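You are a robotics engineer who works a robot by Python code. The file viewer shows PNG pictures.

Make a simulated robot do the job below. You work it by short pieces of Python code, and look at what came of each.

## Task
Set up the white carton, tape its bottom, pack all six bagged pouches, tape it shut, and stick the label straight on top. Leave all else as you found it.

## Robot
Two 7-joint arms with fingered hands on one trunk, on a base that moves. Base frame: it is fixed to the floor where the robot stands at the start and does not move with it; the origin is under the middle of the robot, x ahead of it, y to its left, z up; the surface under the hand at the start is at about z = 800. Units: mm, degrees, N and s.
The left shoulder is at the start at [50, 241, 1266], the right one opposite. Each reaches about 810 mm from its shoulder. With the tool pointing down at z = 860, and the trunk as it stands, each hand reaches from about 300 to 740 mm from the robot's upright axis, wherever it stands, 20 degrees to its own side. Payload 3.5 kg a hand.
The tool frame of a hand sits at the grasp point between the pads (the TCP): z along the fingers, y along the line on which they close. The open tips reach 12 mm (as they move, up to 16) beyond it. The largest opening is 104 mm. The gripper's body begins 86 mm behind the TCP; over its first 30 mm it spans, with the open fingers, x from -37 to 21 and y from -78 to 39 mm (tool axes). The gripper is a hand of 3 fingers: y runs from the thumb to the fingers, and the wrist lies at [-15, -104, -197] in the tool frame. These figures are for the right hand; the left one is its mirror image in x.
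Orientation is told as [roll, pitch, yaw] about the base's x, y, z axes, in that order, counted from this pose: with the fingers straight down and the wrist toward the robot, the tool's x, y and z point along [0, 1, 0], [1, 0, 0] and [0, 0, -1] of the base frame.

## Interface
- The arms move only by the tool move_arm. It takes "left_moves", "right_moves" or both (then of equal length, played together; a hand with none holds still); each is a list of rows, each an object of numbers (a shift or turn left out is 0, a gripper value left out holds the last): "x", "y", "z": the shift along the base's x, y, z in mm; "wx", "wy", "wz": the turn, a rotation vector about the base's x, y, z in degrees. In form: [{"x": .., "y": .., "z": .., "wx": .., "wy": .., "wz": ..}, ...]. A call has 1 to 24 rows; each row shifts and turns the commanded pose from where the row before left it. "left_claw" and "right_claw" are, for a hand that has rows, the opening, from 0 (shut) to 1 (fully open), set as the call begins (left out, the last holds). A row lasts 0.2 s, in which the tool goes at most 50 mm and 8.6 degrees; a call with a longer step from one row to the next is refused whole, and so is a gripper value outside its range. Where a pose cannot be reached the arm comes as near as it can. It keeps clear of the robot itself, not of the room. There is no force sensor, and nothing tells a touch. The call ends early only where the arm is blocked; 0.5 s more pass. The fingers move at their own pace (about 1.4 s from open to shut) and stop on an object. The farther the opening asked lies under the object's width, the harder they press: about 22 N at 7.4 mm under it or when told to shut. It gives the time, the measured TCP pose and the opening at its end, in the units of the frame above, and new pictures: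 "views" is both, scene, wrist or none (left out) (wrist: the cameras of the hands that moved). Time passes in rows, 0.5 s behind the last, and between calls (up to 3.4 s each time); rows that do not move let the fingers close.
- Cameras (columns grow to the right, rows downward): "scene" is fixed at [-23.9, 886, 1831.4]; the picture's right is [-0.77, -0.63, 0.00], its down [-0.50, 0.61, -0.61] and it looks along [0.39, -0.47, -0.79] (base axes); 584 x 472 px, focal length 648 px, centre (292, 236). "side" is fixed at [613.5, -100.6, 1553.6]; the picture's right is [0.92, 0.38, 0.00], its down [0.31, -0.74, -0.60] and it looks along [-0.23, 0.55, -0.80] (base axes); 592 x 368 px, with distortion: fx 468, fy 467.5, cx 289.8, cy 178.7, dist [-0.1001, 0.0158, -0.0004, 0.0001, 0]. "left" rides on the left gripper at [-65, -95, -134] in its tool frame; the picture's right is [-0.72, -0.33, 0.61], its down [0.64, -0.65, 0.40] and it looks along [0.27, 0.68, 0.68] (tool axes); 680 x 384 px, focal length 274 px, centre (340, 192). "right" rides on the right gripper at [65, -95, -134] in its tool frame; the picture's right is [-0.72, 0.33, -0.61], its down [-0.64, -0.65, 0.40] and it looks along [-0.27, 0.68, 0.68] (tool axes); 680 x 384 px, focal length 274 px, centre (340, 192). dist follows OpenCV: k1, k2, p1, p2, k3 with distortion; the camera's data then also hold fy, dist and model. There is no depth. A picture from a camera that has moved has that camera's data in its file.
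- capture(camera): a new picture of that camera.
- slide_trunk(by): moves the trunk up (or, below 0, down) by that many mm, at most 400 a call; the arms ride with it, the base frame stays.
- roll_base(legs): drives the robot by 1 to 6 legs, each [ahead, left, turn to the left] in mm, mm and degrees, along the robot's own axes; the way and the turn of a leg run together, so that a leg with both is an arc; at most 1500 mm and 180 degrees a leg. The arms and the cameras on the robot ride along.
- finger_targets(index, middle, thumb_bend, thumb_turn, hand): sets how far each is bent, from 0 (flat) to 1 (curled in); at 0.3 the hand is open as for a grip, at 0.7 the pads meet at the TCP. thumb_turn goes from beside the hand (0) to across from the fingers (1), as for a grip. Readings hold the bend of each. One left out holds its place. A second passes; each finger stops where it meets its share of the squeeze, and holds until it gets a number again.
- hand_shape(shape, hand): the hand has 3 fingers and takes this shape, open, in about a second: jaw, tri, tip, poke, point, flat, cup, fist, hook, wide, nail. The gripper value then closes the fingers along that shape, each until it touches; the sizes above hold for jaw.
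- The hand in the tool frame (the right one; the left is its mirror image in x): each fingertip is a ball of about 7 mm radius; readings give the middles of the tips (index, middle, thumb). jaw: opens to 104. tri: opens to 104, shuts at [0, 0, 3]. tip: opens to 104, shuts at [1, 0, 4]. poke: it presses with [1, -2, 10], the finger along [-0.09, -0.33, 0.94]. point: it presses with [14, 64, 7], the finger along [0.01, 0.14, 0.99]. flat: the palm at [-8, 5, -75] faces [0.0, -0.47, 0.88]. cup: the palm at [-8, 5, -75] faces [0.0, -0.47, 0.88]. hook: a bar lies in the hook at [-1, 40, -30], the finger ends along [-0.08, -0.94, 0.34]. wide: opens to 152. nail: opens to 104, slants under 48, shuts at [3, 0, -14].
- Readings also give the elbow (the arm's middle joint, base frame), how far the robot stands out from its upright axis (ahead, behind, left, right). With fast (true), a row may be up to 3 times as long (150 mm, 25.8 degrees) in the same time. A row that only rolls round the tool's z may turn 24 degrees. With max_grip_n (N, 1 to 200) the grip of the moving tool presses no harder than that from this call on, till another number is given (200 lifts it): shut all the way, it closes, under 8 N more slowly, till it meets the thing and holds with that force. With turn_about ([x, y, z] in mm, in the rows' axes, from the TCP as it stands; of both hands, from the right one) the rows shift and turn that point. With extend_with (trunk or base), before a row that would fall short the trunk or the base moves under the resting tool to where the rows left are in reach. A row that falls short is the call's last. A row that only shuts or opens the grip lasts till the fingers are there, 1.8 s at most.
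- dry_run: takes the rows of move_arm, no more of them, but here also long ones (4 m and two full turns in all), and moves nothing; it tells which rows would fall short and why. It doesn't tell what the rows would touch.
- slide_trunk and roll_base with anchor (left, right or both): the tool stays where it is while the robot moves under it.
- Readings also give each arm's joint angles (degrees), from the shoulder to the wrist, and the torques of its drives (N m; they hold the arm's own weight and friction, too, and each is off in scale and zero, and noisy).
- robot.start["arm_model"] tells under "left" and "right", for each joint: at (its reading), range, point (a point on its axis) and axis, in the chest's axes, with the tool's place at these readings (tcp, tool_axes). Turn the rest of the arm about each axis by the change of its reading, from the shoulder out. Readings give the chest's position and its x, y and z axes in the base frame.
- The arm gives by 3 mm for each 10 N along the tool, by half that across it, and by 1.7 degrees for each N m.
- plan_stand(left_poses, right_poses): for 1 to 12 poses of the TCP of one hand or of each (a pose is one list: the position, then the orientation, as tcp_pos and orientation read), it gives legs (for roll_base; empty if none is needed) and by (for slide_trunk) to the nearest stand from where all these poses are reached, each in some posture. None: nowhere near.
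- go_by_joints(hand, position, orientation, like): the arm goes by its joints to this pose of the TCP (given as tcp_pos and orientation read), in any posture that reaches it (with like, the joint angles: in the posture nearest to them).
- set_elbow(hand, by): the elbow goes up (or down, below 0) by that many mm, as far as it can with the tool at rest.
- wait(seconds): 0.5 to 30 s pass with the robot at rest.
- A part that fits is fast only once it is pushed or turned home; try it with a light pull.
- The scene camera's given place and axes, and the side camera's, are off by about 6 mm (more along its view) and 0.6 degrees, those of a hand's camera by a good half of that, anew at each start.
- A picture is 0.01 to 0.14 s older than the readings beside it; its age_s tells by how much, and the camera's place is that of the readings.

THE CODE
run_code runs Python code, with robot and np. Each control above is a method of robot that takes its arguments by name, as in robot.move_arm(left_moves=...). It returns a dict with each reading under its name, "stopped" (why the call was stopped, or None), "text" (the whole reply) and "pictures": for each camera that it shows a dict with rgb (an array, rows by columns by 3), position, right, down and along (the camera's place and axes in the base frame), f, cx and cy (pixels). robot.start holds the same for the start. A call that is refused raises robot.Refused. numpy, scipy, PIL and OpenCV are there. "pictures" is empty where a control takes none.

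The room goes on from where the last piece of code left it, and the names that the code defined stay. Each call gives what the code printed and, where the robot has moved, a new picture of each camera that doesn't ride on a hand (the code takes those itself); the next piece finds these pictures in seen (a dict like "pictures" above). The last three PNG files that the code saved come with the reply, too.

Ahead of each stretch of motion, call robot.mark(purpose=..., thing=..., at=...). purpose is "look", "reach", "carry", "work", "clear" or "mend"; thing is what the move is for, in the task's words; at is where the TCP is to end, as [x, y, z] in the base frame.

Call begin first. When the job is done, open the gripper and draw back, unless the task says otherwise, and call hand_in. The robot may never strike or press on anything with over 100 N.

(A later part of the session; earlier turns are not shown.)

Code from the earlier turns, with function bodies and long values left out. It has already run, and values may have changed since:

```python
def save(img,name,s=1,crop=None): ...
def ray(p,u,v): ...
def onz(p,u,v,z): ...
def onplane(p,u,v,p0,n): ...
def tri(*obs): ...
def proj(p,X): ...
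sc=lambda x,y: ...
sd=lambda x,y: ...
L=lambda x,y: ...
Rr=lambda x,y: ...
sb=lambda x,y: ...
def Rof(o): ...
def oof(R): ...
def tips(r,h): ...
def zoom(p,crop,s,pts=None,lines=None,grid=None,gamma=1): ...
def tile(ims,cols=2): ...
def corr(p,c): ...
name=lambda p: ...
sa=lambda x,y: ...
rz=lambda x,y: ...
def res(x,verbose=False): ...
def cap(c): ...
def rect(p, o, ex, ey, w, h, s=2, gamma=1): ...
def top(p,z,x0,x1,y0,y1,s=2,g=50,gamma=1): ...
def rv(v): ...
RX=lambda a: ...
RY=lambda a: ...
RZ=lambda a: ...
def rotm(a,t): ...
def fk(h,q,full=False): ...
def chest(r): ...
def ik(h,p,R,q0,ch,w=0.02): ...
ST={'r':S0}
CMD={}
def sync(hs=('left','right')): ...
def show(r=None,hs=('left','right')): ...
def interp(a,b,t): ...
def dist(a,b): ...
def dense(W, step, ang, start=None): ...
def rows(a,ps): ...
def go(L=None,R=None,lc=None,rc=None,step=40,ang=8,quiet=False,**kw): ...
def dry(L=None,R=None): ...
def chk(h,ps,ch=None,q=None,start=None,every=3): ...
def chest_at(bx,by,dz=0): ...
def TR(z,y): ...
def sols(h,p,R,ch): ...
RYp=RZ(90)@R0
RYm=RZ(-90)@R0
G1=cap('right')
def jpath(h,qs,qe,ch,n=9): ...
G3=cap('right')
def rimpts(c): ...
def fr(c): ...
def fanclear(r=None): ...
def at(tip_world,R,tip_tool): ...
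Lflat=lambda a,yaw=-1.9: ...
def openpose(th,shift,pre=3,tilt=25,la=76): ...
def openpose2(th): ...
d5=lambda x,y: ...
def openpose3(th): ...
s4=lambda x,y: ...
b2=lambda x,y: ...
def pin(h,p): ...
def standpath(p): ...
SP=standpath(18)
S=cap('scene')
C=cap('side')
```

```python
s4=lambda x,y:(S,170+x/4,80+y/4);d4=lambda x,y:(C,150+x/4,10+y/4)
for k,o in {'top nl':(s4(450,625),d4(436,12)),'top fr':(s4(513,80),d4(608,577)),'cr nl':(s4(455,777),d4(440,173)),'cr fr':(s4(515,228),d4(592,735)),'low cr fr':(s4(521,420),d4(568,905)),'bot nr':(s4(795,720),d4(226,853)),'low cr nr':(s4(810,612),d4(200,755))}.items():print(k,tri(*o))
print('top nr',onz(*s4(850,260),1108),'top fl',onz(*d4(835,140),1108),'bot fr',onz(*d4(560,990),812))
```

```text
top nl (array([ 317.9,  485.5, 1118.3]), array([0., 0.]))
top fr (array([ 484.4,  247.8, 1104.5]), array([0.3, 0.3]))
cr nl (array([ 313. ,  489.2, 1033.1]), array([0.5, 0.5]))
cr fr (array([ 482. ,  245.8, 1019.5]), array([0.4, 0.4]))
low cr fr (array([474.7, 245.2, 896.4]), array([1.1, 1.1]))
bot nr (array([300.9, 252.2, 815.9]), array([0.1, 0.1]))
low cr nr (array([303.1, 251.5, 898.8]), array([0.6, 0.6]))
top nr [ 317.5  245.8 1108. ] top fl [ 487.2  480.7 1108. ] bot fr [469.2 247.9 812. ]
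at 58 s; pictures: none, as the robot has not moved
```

```python
W={h:[(CMD[h][0]+[2,0,-5],RY(-3.2)@CMD[h][1]),(CMD[h][0]+[2,0,-12],RY(-3.2)@CMD[h][1])] for h in CMD}
go(W['left'],W['right'],step=8)
robot.mark(purpose='clear',thing='white carton',at=[397,250,1053])
go([CMD['left']],[CMD['right']],lc=0.35,rc=0.35,quiet=True)
S=cap('scene');C=cap('side')
zoom(S,(170,80,440,380),4,grid=20).save('a.png');zoom(C,(150,10,400,300),4,grid=20).save('b.png')
```

```text
t 58.9 stopped: None base [-133.9, 393.0, 0.0] chest [-100.5, 396.2, 1257.6]
  left [ 397.8  487.6 1052.6] [-14.8, -0.4, -88.0] gap 0.0 bend [0.71, 0.7, 0.7, 1.0] err [ 0.8  1.3 -0.4] [-0.3 -0.   0. ] 
    q [72.4, 12.1, -37.5, 55.2, 82.3, -101.5, -48.6] tq [15.88, 0.26, 4.1, 3.53, 0.63, 0.2, -0.01] elb [203.3, 678.9, 1162.2]
  right [ 397.9  250.5 1052.3] [15.0, 0.3, 92.0] gap 0.6 bend [0.71, 0.71, 0.68, 1.0] err [ 0.9  0.8 -0.7] [-0.2  0.2  0. ] 
    q [74.8, 17.7, -41.1, 51.8, 87.6, -104.8, -56.5] tq [17.28, 0.07, 3.33, 2.94, 0.52, -0.04, 0.05] elb [203.1, 78.8, 1177.8]
at 61 s; pictures: scene, side, a.png, b.png
```

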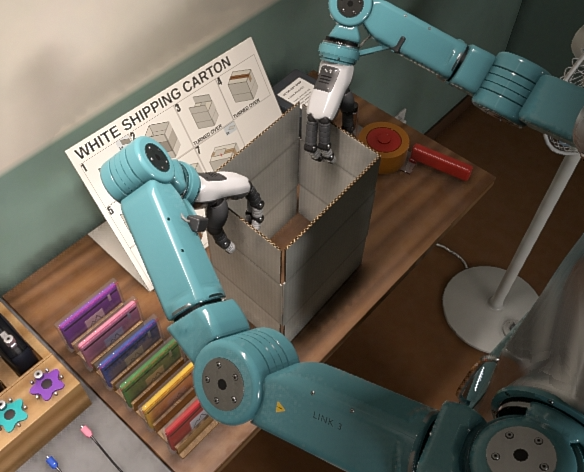

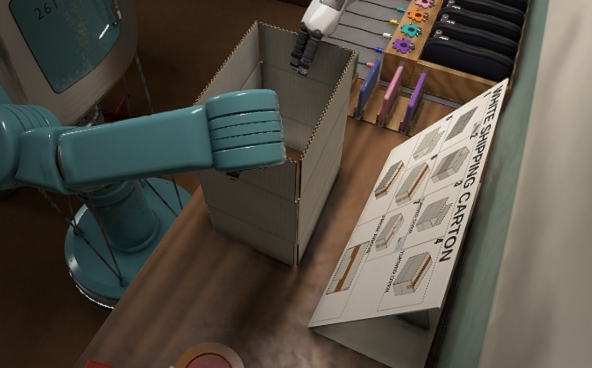

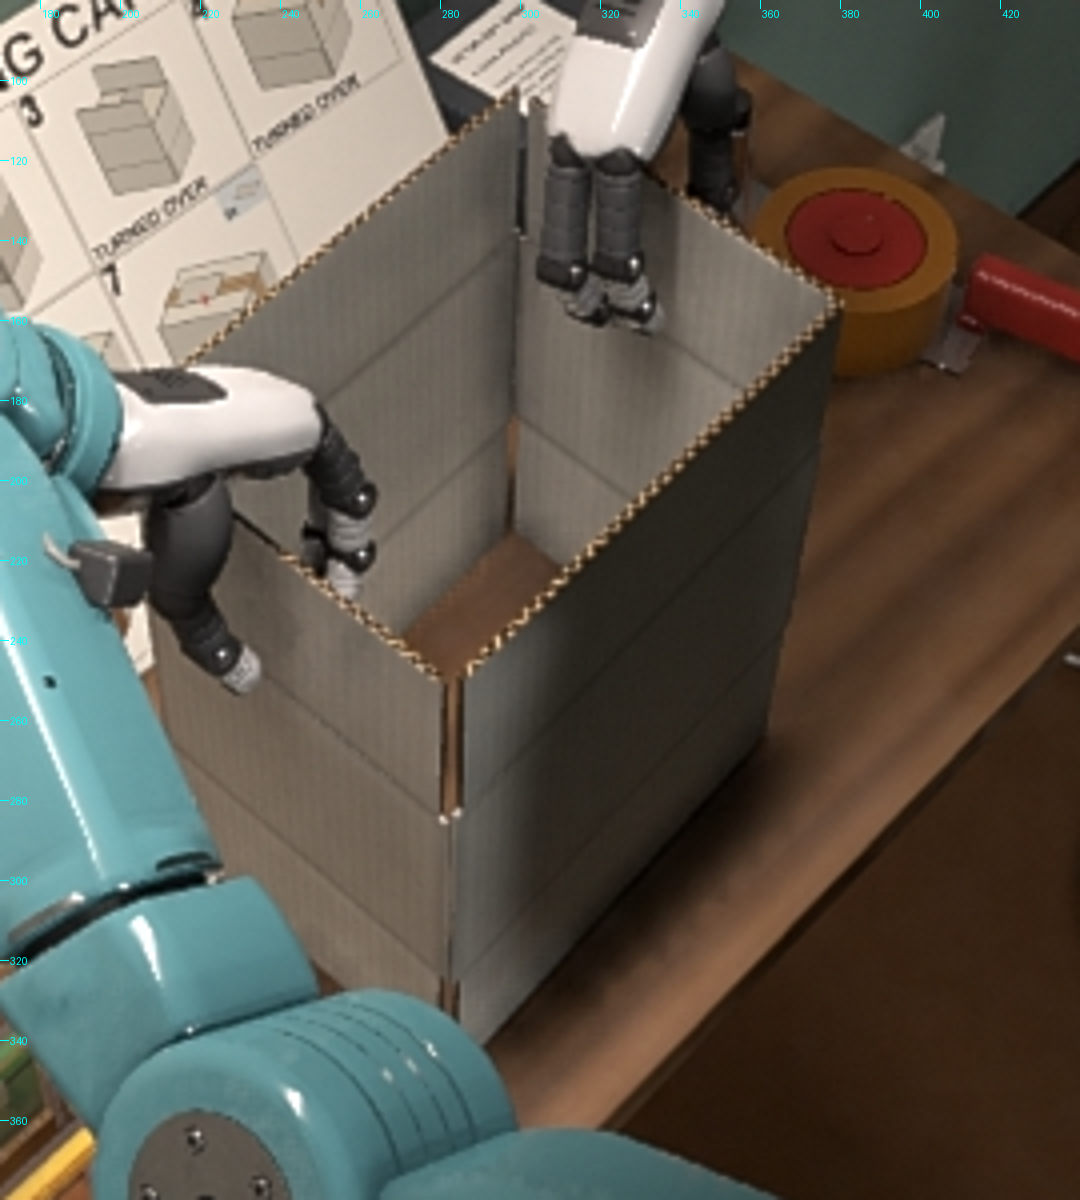

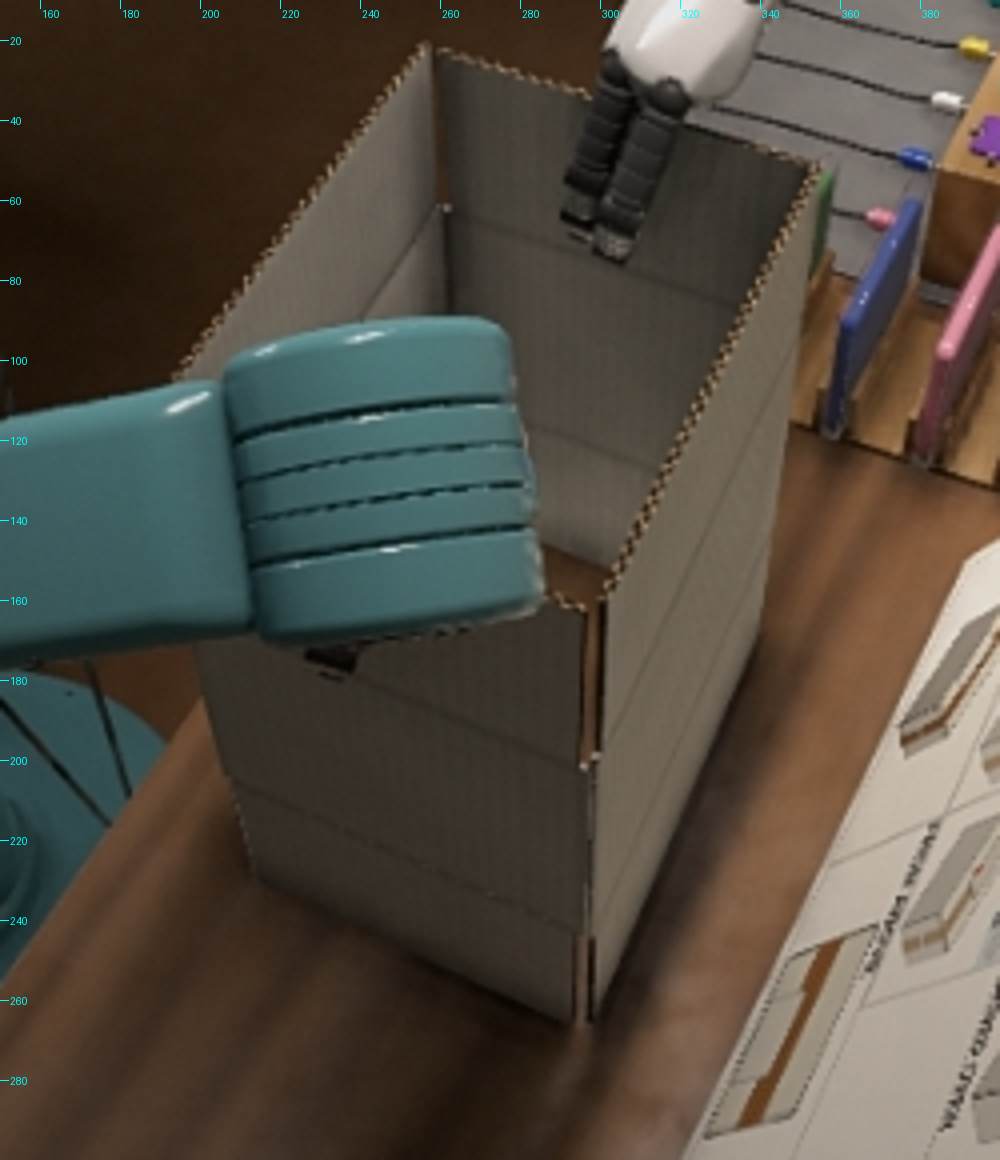

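```python
s4=lambda x,y:(S,170+x/4,80+y/4);d4=lambda x,y:(C,150+x/4,10+y/4)
for k,o in {'top nl':(s4(452,680),d4(434,46)),'top fr':(s4(523,96),d4(594,603)),'cr nl long':(s4(458,812),d4(440,207)),'cr nl short':(s4(444,820),d4(447,208)),'cr fr long':(s4(518,231),d4(596,757)),'cr fr short':(s4(524,238),d4(584,766)),'low cr fr':(s4(514,417),d4(585,935)),'bot nr':(s4(766,738),d4(255,877))}.items():print(k,tri(*o))
print('top nr',onz(*s4(838,303),1099),'top fl',onz(*d4(817,165),1099),'bot fr',onz(*d4(582,1025),800))
```

```text
top nl (array([ 312.7,  491.3, 1097.1]), array([0.5, 0.5]))
top fr (array([ 481.6,  244. , 1094.8]), array([0., 0.]))
cr nl long (array([ 311. ,  490.3, 1012.7]), array([0.9, 0.9]))
cr nl short (array([ 313.2,  494.6, 1009.8]), array([0.1, 0.1]))
cr fr long (array([ 484.5,  241.5, 1012.9]), array([0.3, 0.3]))
cr fr short (array([ 481.7,  239.5, 1008.7]), array([0.4, 0.4]))
low cr fr (array([484. , 239.6, 887. ]), array([0.7, 0.7]))
bot nr (array([311.6, 256.2, 794.9]), array([0.5, 0.5]))
top nr [ 312.   259.8 1099. ] top fl [ 482.8  474.8 1099. ] bot fr [482.4 241.2 800. ]
at 61 s; pictures: none, as the robot has not moved
```

```python
def shortpose(h,hx,hy,hz,phi,tilt,r=63,pitch=-10,n=13):
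    sg=1 if h=='right' else -1;t=np.radians(phi)
    p=np.array([hx,hy+sg*(r*np.sin(t)-n*np.cos(t)),hz+r*np.cos(t)+n*np.sin(t)])
    return (p,RY(pitch)@RX(sg*tilt)@(RYp if h=='right' else RYm))
HG={'right':(415,247,1010),'left':(380,486,1010)}
robot.mark(purpose='reach',thing='short bottom flaps',at=[415,231,1103])
W={}
for h,sg in (('right',1),('left',-1)):
    x,y,z=HG[h];a=shortpose(h,x,y,z,0,38,r=96,n=17);m=(np.array([(x+397)/2,y-sg*2,1090.]),interp(CMD[h],a,0.6)[1]);W[h]=[m,a]
go(W['left'],W['right'],step=30,quiet=True)
robot.mark(purpose='work',thing='short bottom flaps',at=[415,309,1018])
for h in HG:
    W[h]=[shortpose(h,*HG[h],0,38,r=80,n=18),shortpose(h,*HG[h],0,38,r=66,n=17)]+[shortpose(h,*HG[h],p,np.interp(p,[0,60,95],[38,30,15])) for p in (12,26,40,54,68,82,95)]
go(W['left'],W['right'],lc=0,rc=0,step=17);print(fanclear())
S=cap('scene');C=cap('side')
zoom(S,(170,80,440,380),4,grid=20).save('a.png');zoom(C,(150,10,400,300),4,grid=20).save('b.png')
```

```text
t 65.1 stopped: None base [-133.9, 393.0, 0.0] chest [-99.8, 396.6, 1258.2]
  left [ 379.3  423.5 1019.2] [10.3, -14.7, -92.5] gap 21.4 bend [0.67, 0.66, 0.65, 1.0] err [-0.7  1.4  1.7] [0.1 0.  0.2] 
    q [51.4, 16.6, -33.0, 87.8, 75.6, -79.0, -53.5] tq [11.5, 0.25, 3.61, 3.22, 0.45, 0.44, -0.07] elb [145.4, 708.5, 1070.1]
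  right [ 414.6  312.8 1016.8] [-10.6, -14.6, 92.6] gap 15.7 bend [0.66, 0.71, 0.79, 1.0] err [-0.4  1.9 -0.7] [-0.2 -0.3 -0.1] 
    q [55.6, 21.9, -33.2, 78.1, 83.6, -79.1, -63.2] tq [12.82, 0.32, 2.62, 3.17, 0.49, 0.32, 0.03] elb [154.5, 58.8, 1092.8]
232
at 65 s; pictures: scene, side, a.png, b.png
```

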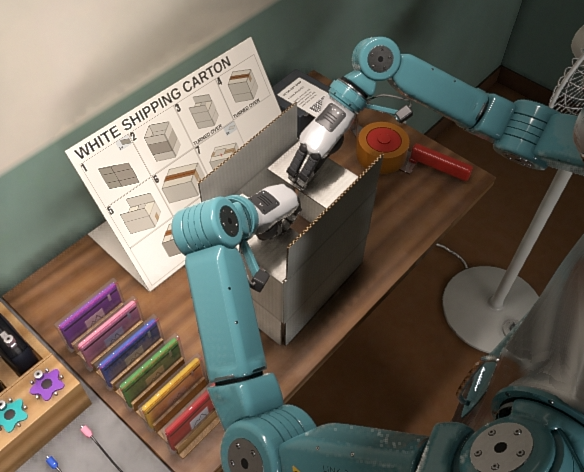

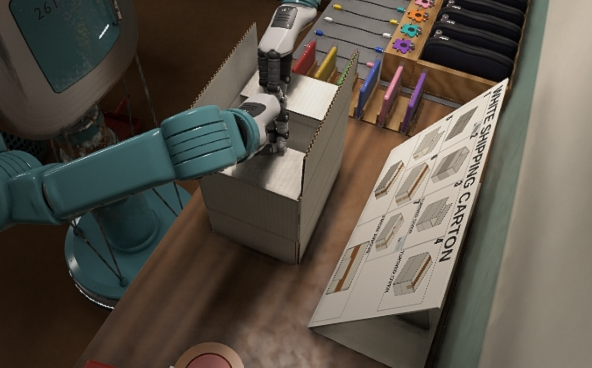

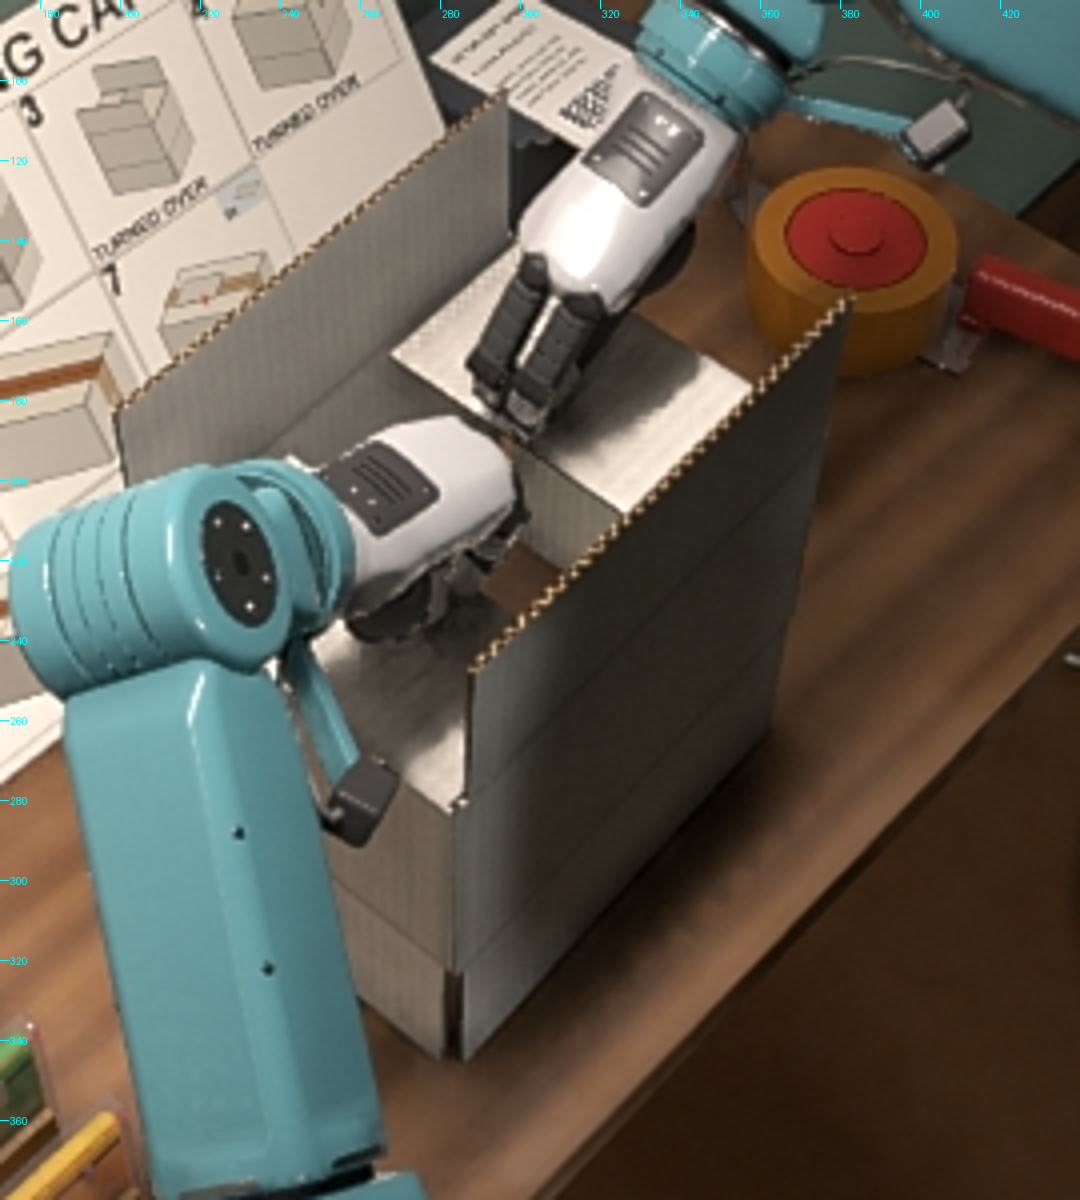

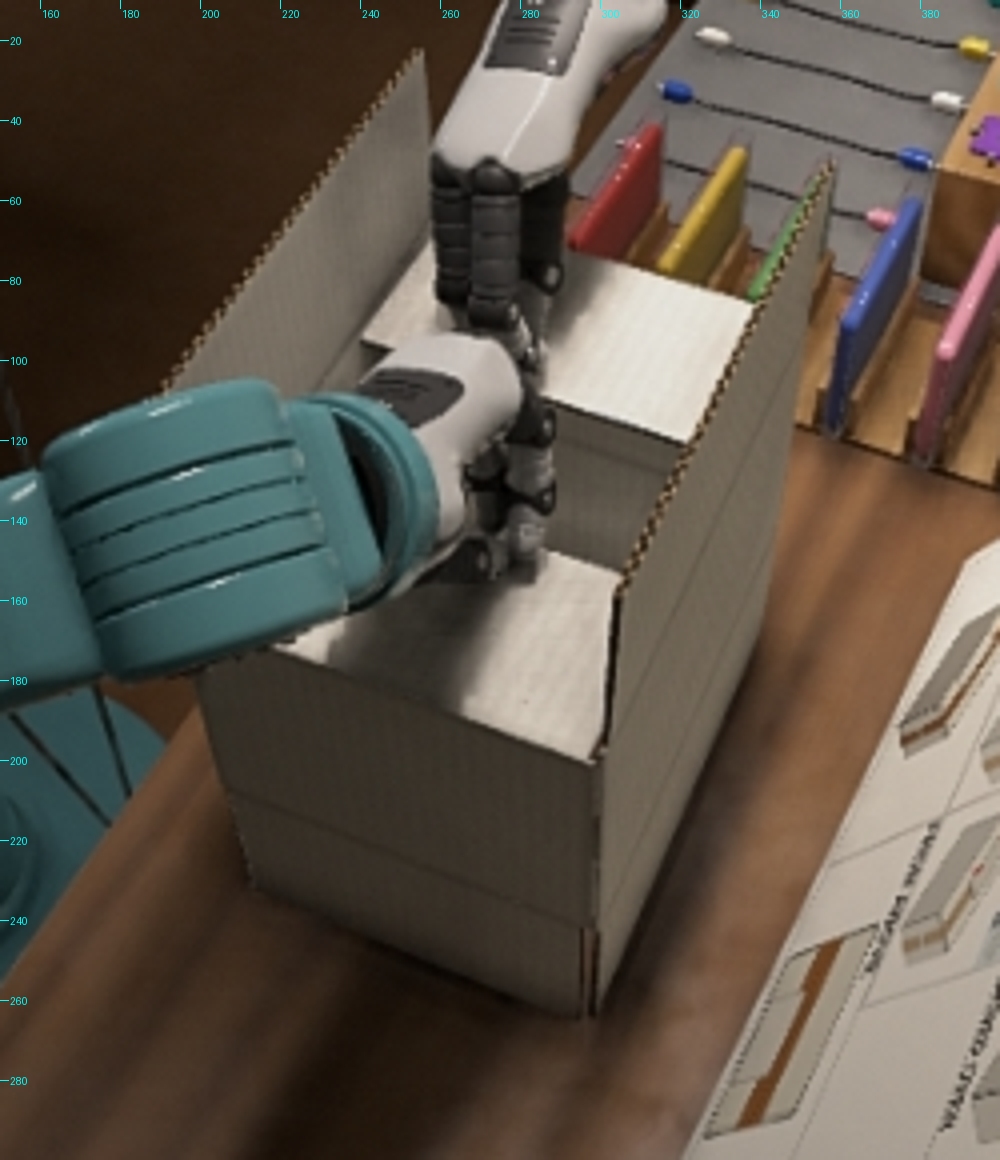

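```python
for h in HG:
    W[h]=[shortpose(h,*HG[h],p,np.interp(p,[95,125],[15,0]),r=np.interp(p,[95,115],[62,56])) for p in (103,111,118,124)]
robot.mark(purpose='work',thing='short bottom flaps',at=[float(v) for v in W['right'][-1][0]])
go(W['left'],W['right'],step=12);print(tips(ST['r'],'left'),tips(ST['r'],'right'))
S=cap('scene');C=cap('side')
zoom(S,(170,80,440,380),4,grid=20).save('a.png');zoom(C,(150,10,400,300),4,grid=20).save('b.png')
```

```text
t 66.7 stopped: None base [-133.9, 393.0, 0.0] chest [-99.5, 396.6, 1258.3]
  left [381.  432.9 989.7] [10.1, -0.4, -89.9] gap 0.0 bend [0.68, 0.7, 0.7, 1.0] err [1.  0.6 0.2] [ 0.1 -0.1  0.2] 
    q [54.7, 16.1, -40.8, 88.2, 65.1, -82.9, -46.3] tq [12.52, 2.46, 4.35, 2.92, -0.26, -0.09, -0.06] elb [156.1, 701.6, 1080.1]
  right [413.9 301.5 987.4] [-9.9, -0.4, 90.2] gap 0.1 bend [0.67, 0.71, 0.7, 1.0] err [-1.1  0.8 -2.1] [-0.1  0.1  0.1] 
    q [58.5, 21.6, -40.7, 79.5, 73.0, -81.5, -56.1] tq [14.55, 1.66, 3.57, 2.53, -0.14, -0.02, 0.0] elb [161.3, 61.2, 1105.6]
[[375.8 425.5 983.9]
 [392.1 428.5 987.8]
 [381.7 434.4 987.6]] [[407.9 311.1 981.4]
 [425.3 304.4 985.2]
 [412.8 301.5 985.5]]
at 67 s; pictures: scene, side, a.png, b.png
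```

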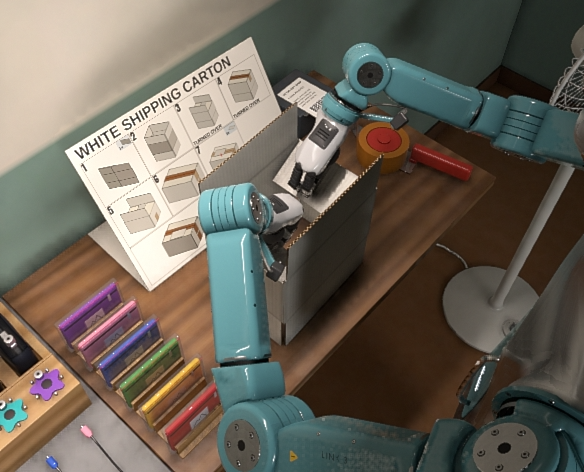

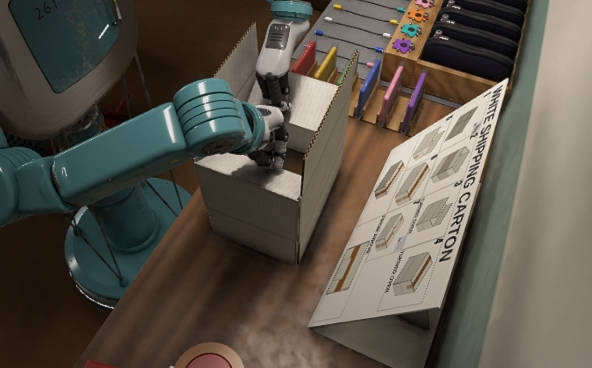

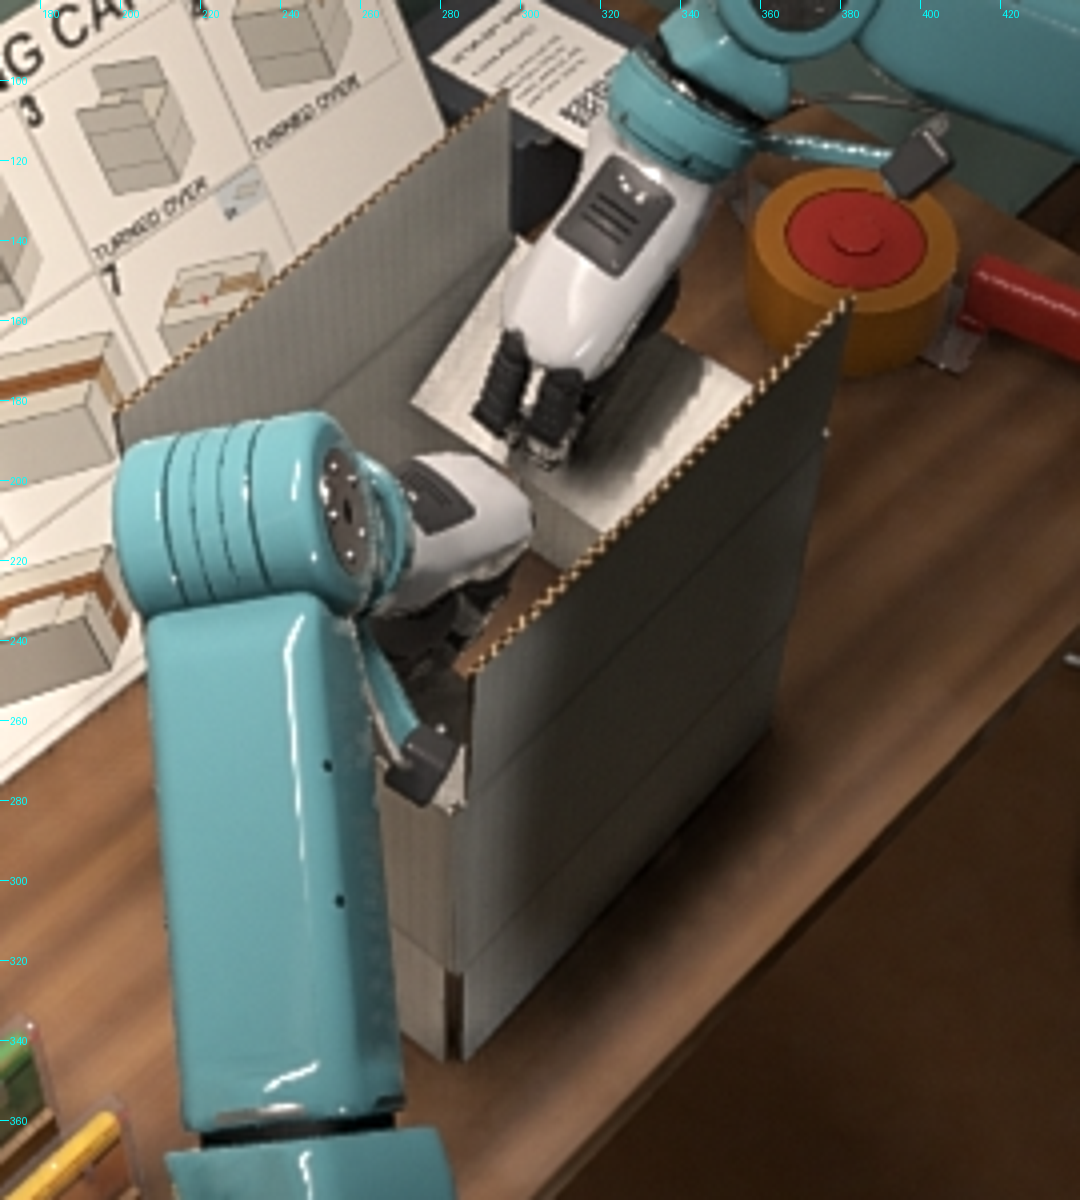

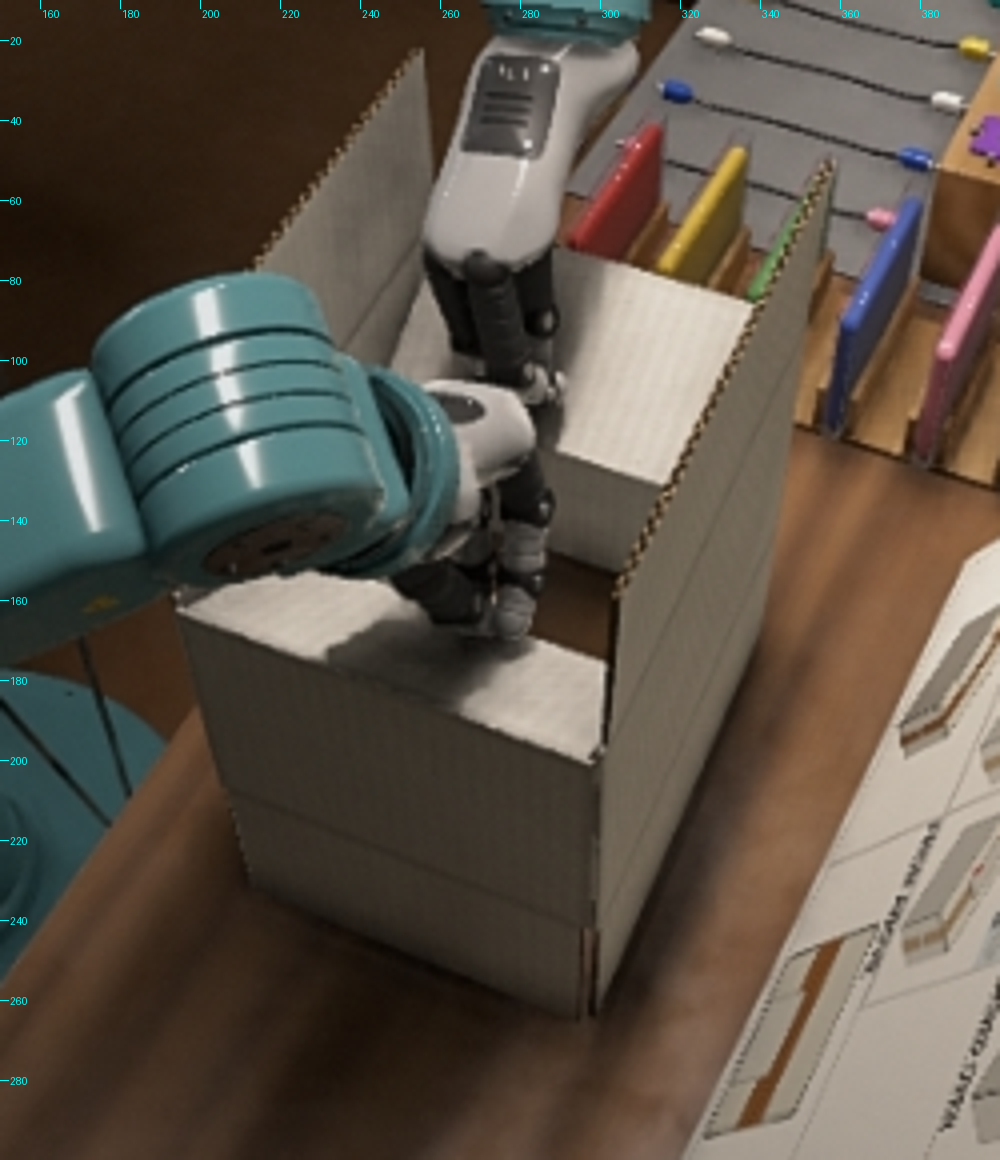

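```python
for h in HG:
    W[h]=[shortpose(h,*HG[h],p,-3,r=55) for p in (129,134,134)]
go(W['left'],W['right'],step=12)
robot.mark(purpose='clear',thing='short bottom flaps',at=[415,300,1075])
for h,sg in (('right',1),('left',-1)):
    W[h]=[shortpose(h,*HG[h],p,np.interp(p,[90,125],[8,0]),r=56) for p in (118,100,82)]
    W[h].append((W[h][-1][0]+[0,-sg*8,45],W[h][-1][1]))
go(W['left'],W['right'],step=18)
S=cap('scene');C=cap('side')
zoom(S,(170,80,440,380),4,grid=20).save('a.png');zoom(C,(150,10,400,300),4,grid=20).save('b.png');zoom(cap('right'),(0,0,680,384),2).save('c.png')
```

```text
t 67.8 stopped: None base [-133.9, 393.0, 0.0] chest [-99.5, 396.8, 1258.4]
  left [379.3 438.3 981.2] [10.0, 2.9, -89.3] gap 0.0 bend [0.7, 0.71, 0.7, 1.0] err [-0.7  0.9  0.1] [-0.1  0.   0.2] 
    q [55.2, 16.1, -42.6, 87.9, 63.0, -83.8, -45.1] tq [11.58, 0.86, 3.8, 2.71, 0.07, 0.08, -0.04] elb [158.3, 703.7, 1083.1]
  right [413.3 296.3 980.3] [-10.3, 2.8, 89.4] gap 0.1 bend [0.68, 0.72, 0.7, 1.0] err [-1.7  0.7 -0.8] [ 0.2 -0.3 -0.1] 
    q [58.7, 21.8, -42.4, 80.2, 70.4, -81.9, -54.5] tq [13.99, 1.16, 3.86, 2.03, -0.01, 0.04, 0.01] elb [161.8, 60.8, 1104.0]
t 69.5 stopped: None base [-133.9, 393.0, 0.0] chest [-100.8, 395.7, 1258.0]
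  left [ 379.   440.5 1074.9] [10.1, -7.7, -91.5] gap 0.0 bend [0.7, 0.71, 0.7, 1.0] err [-1.   0.1 -0.8] [ 0.2 -0.  -0.1] 
    q [59.8, 17.6, -34.0, 91.2, 74.5, -87.5, -44.1] tq [13.0, 1.21, 4.57, 3.47, 0.42, 0.48, 0.01] elb [171.7, 712.2, 1108.2]
  right [ 416.2  291.5 1074.4] [-10.1, -7.6, 91.5] gap 0.1 bend [0.69, 0.72, 0.7, 1.0] err [ 1.2 -1.1 -1.3] [-0.3 -0.   0.1] 
    q [64.0, 23.2, -34.2, 80.5, 81.8, -87.2, -54.7] tq [15.0, 0.94, 3.83, 3.19, 0.46, 0.43, 0.13] elb [174.1, 48.9, 1128.3]
at 70 s; pictures: scene, side, a.png, b.png, c.png
```

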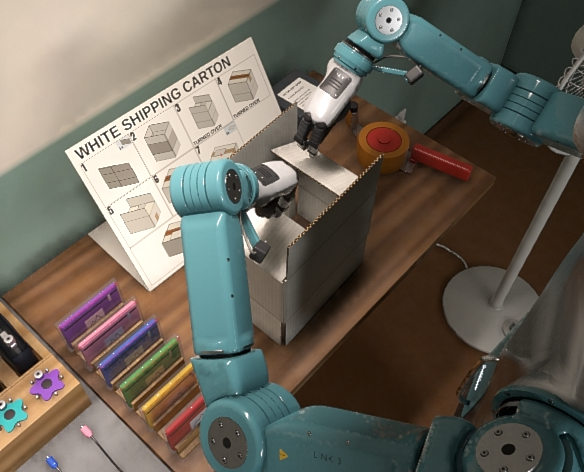

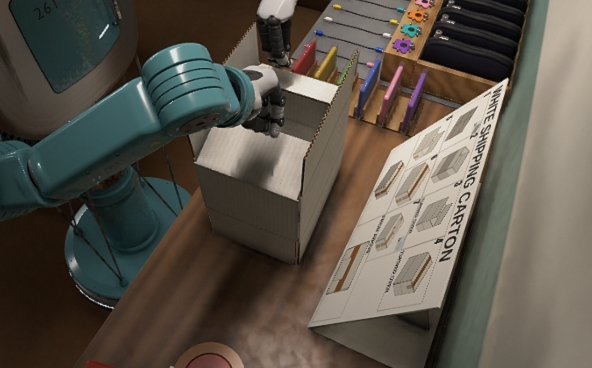

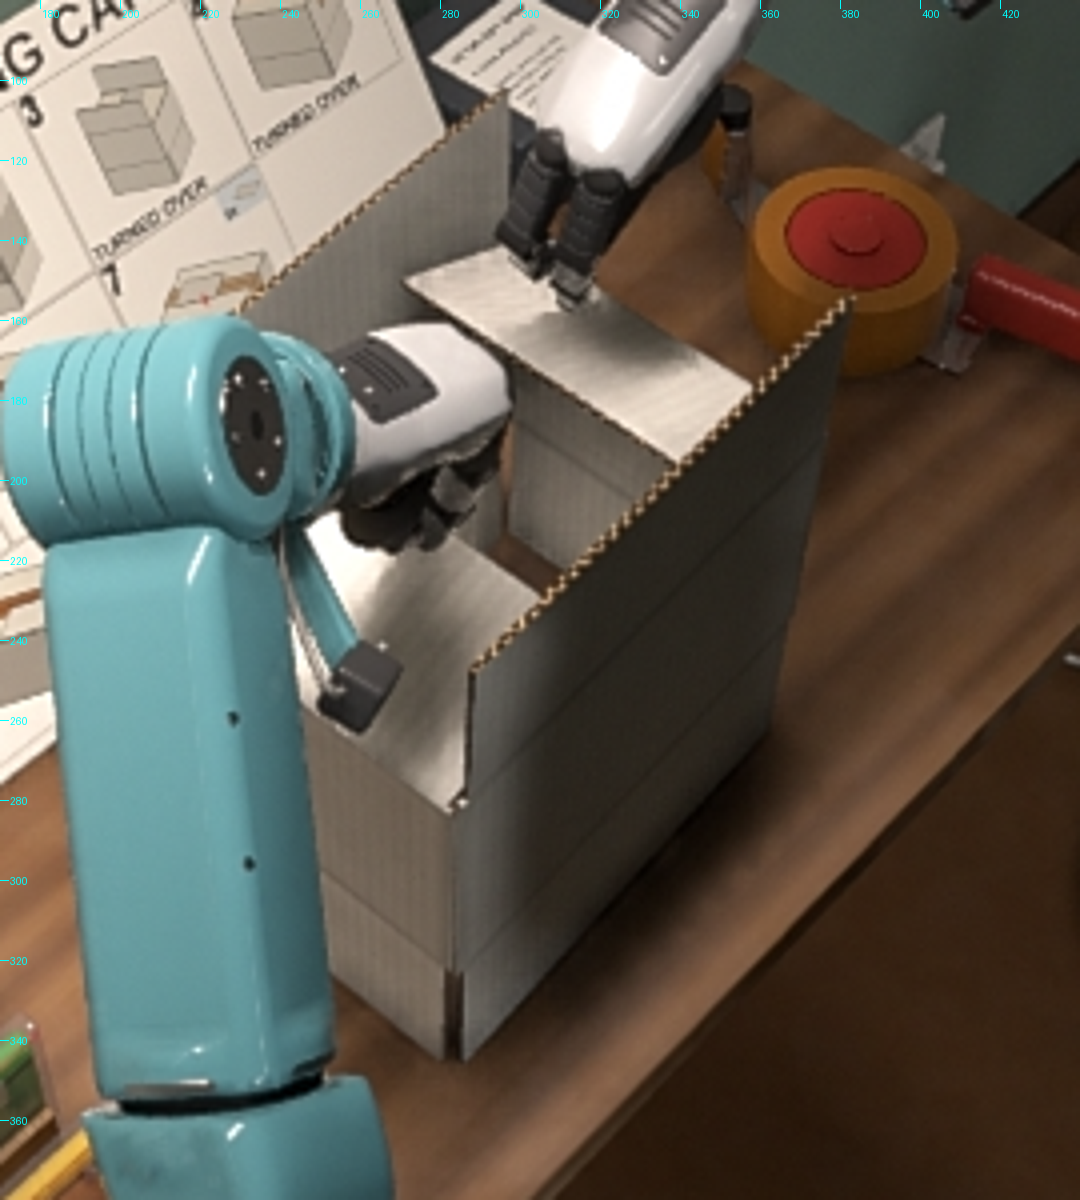

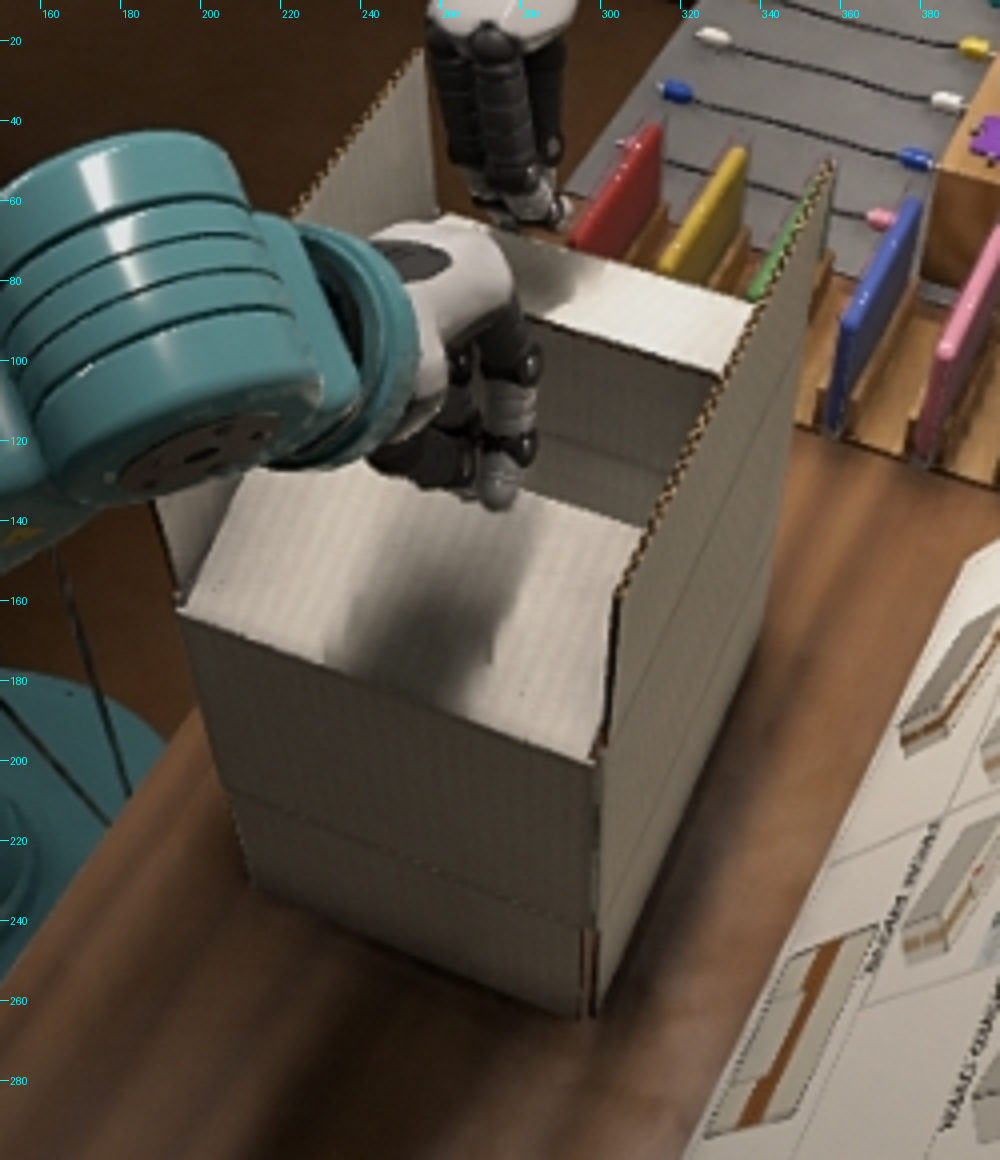

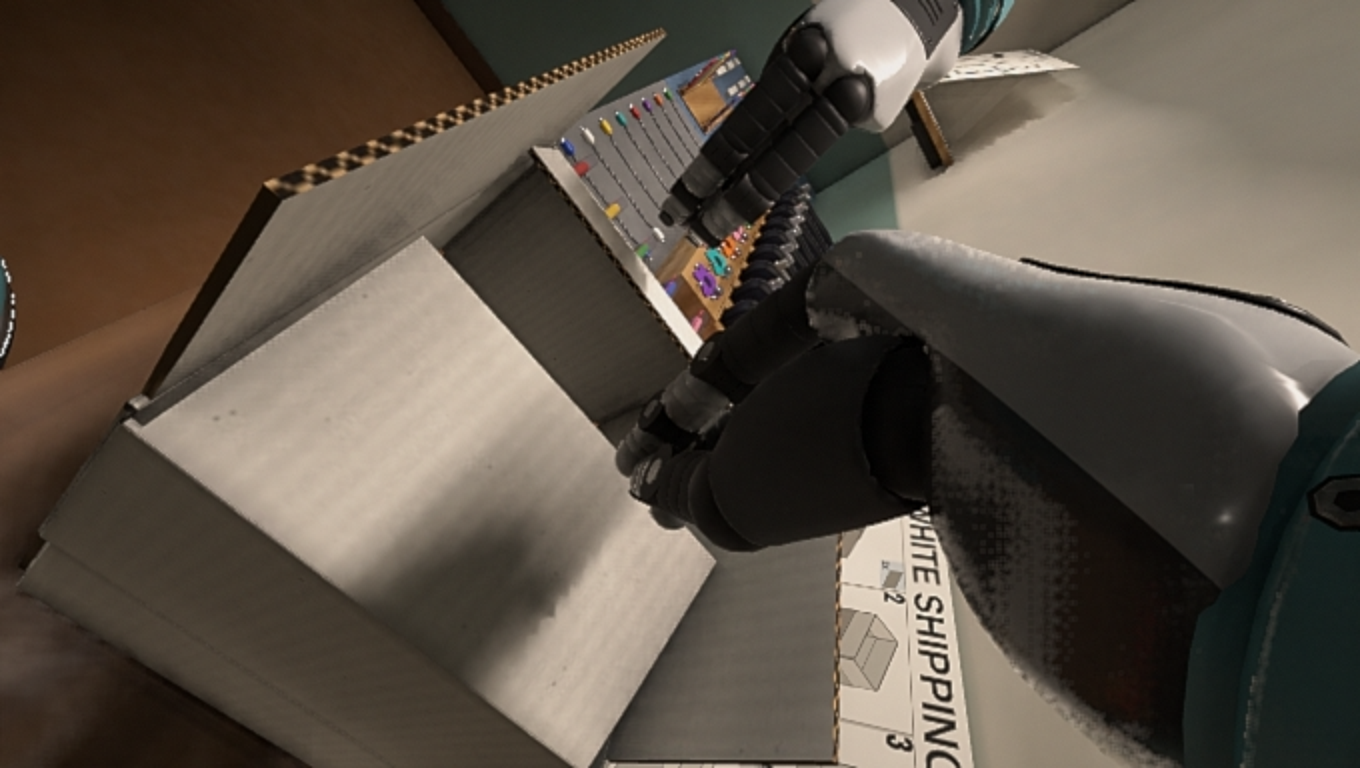

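```python
s4=lambda x,y:(S,170+x/4,80+y/4);d4=lambda x,y:(C,150+x/4,10+y/4);B=cap('right');b2=lambda x,y:(B,x/2,y/2)
print('R flap tip far',tri(s4(404,283),b2(715,563)),'R tip near',tri(b2(423,236),d4(243,472)))
for k,o in {'cr nl':(s4(453,808),d4(440,215)),'cr fr':(s4(514,236),d4(596,758)),'cr nr':(s4(826,433),d4(180,598),b2(135,405))}.items():print(k,tri(*o))
tile([top(G1,828,220,420,-80,40,5,20,0.7),top(G3,828,220,420,-80,40,5,20,0.7),top(S,828,220,420,-80,40,5,20,0.7)],3).save('a.png')
print(G1['position'],G3['position'],S['position'])
zoom(S,(330,85,490,195),9,gamma=0.55,grid=10).save('b.png')
```

```text
R flap tip far (array([ 483.3,  319.1, 1043. ]), array([0.5, 0.5])) R tip near (array([ 329.4,  284.2, 1069. ]), array([10.9, 10.9]))
cr nl (array([ 313.2,  488.5, 1010.6]), array([0.5, 0.5]))
cr fr (array([ 484.7,  242.9, 1010.6]), array([0.3, 0.3]))
cr nr (array([ 313.6,  249.6, 1012. ]), array([0.9, 0.8, 0.2]))
[ 430.9  -29.6 1194.7] [ 433.7  -25.7 1198.5] [ -20.7  887.  1828.9]
at 70 s; pictures: a.png, b.png
```

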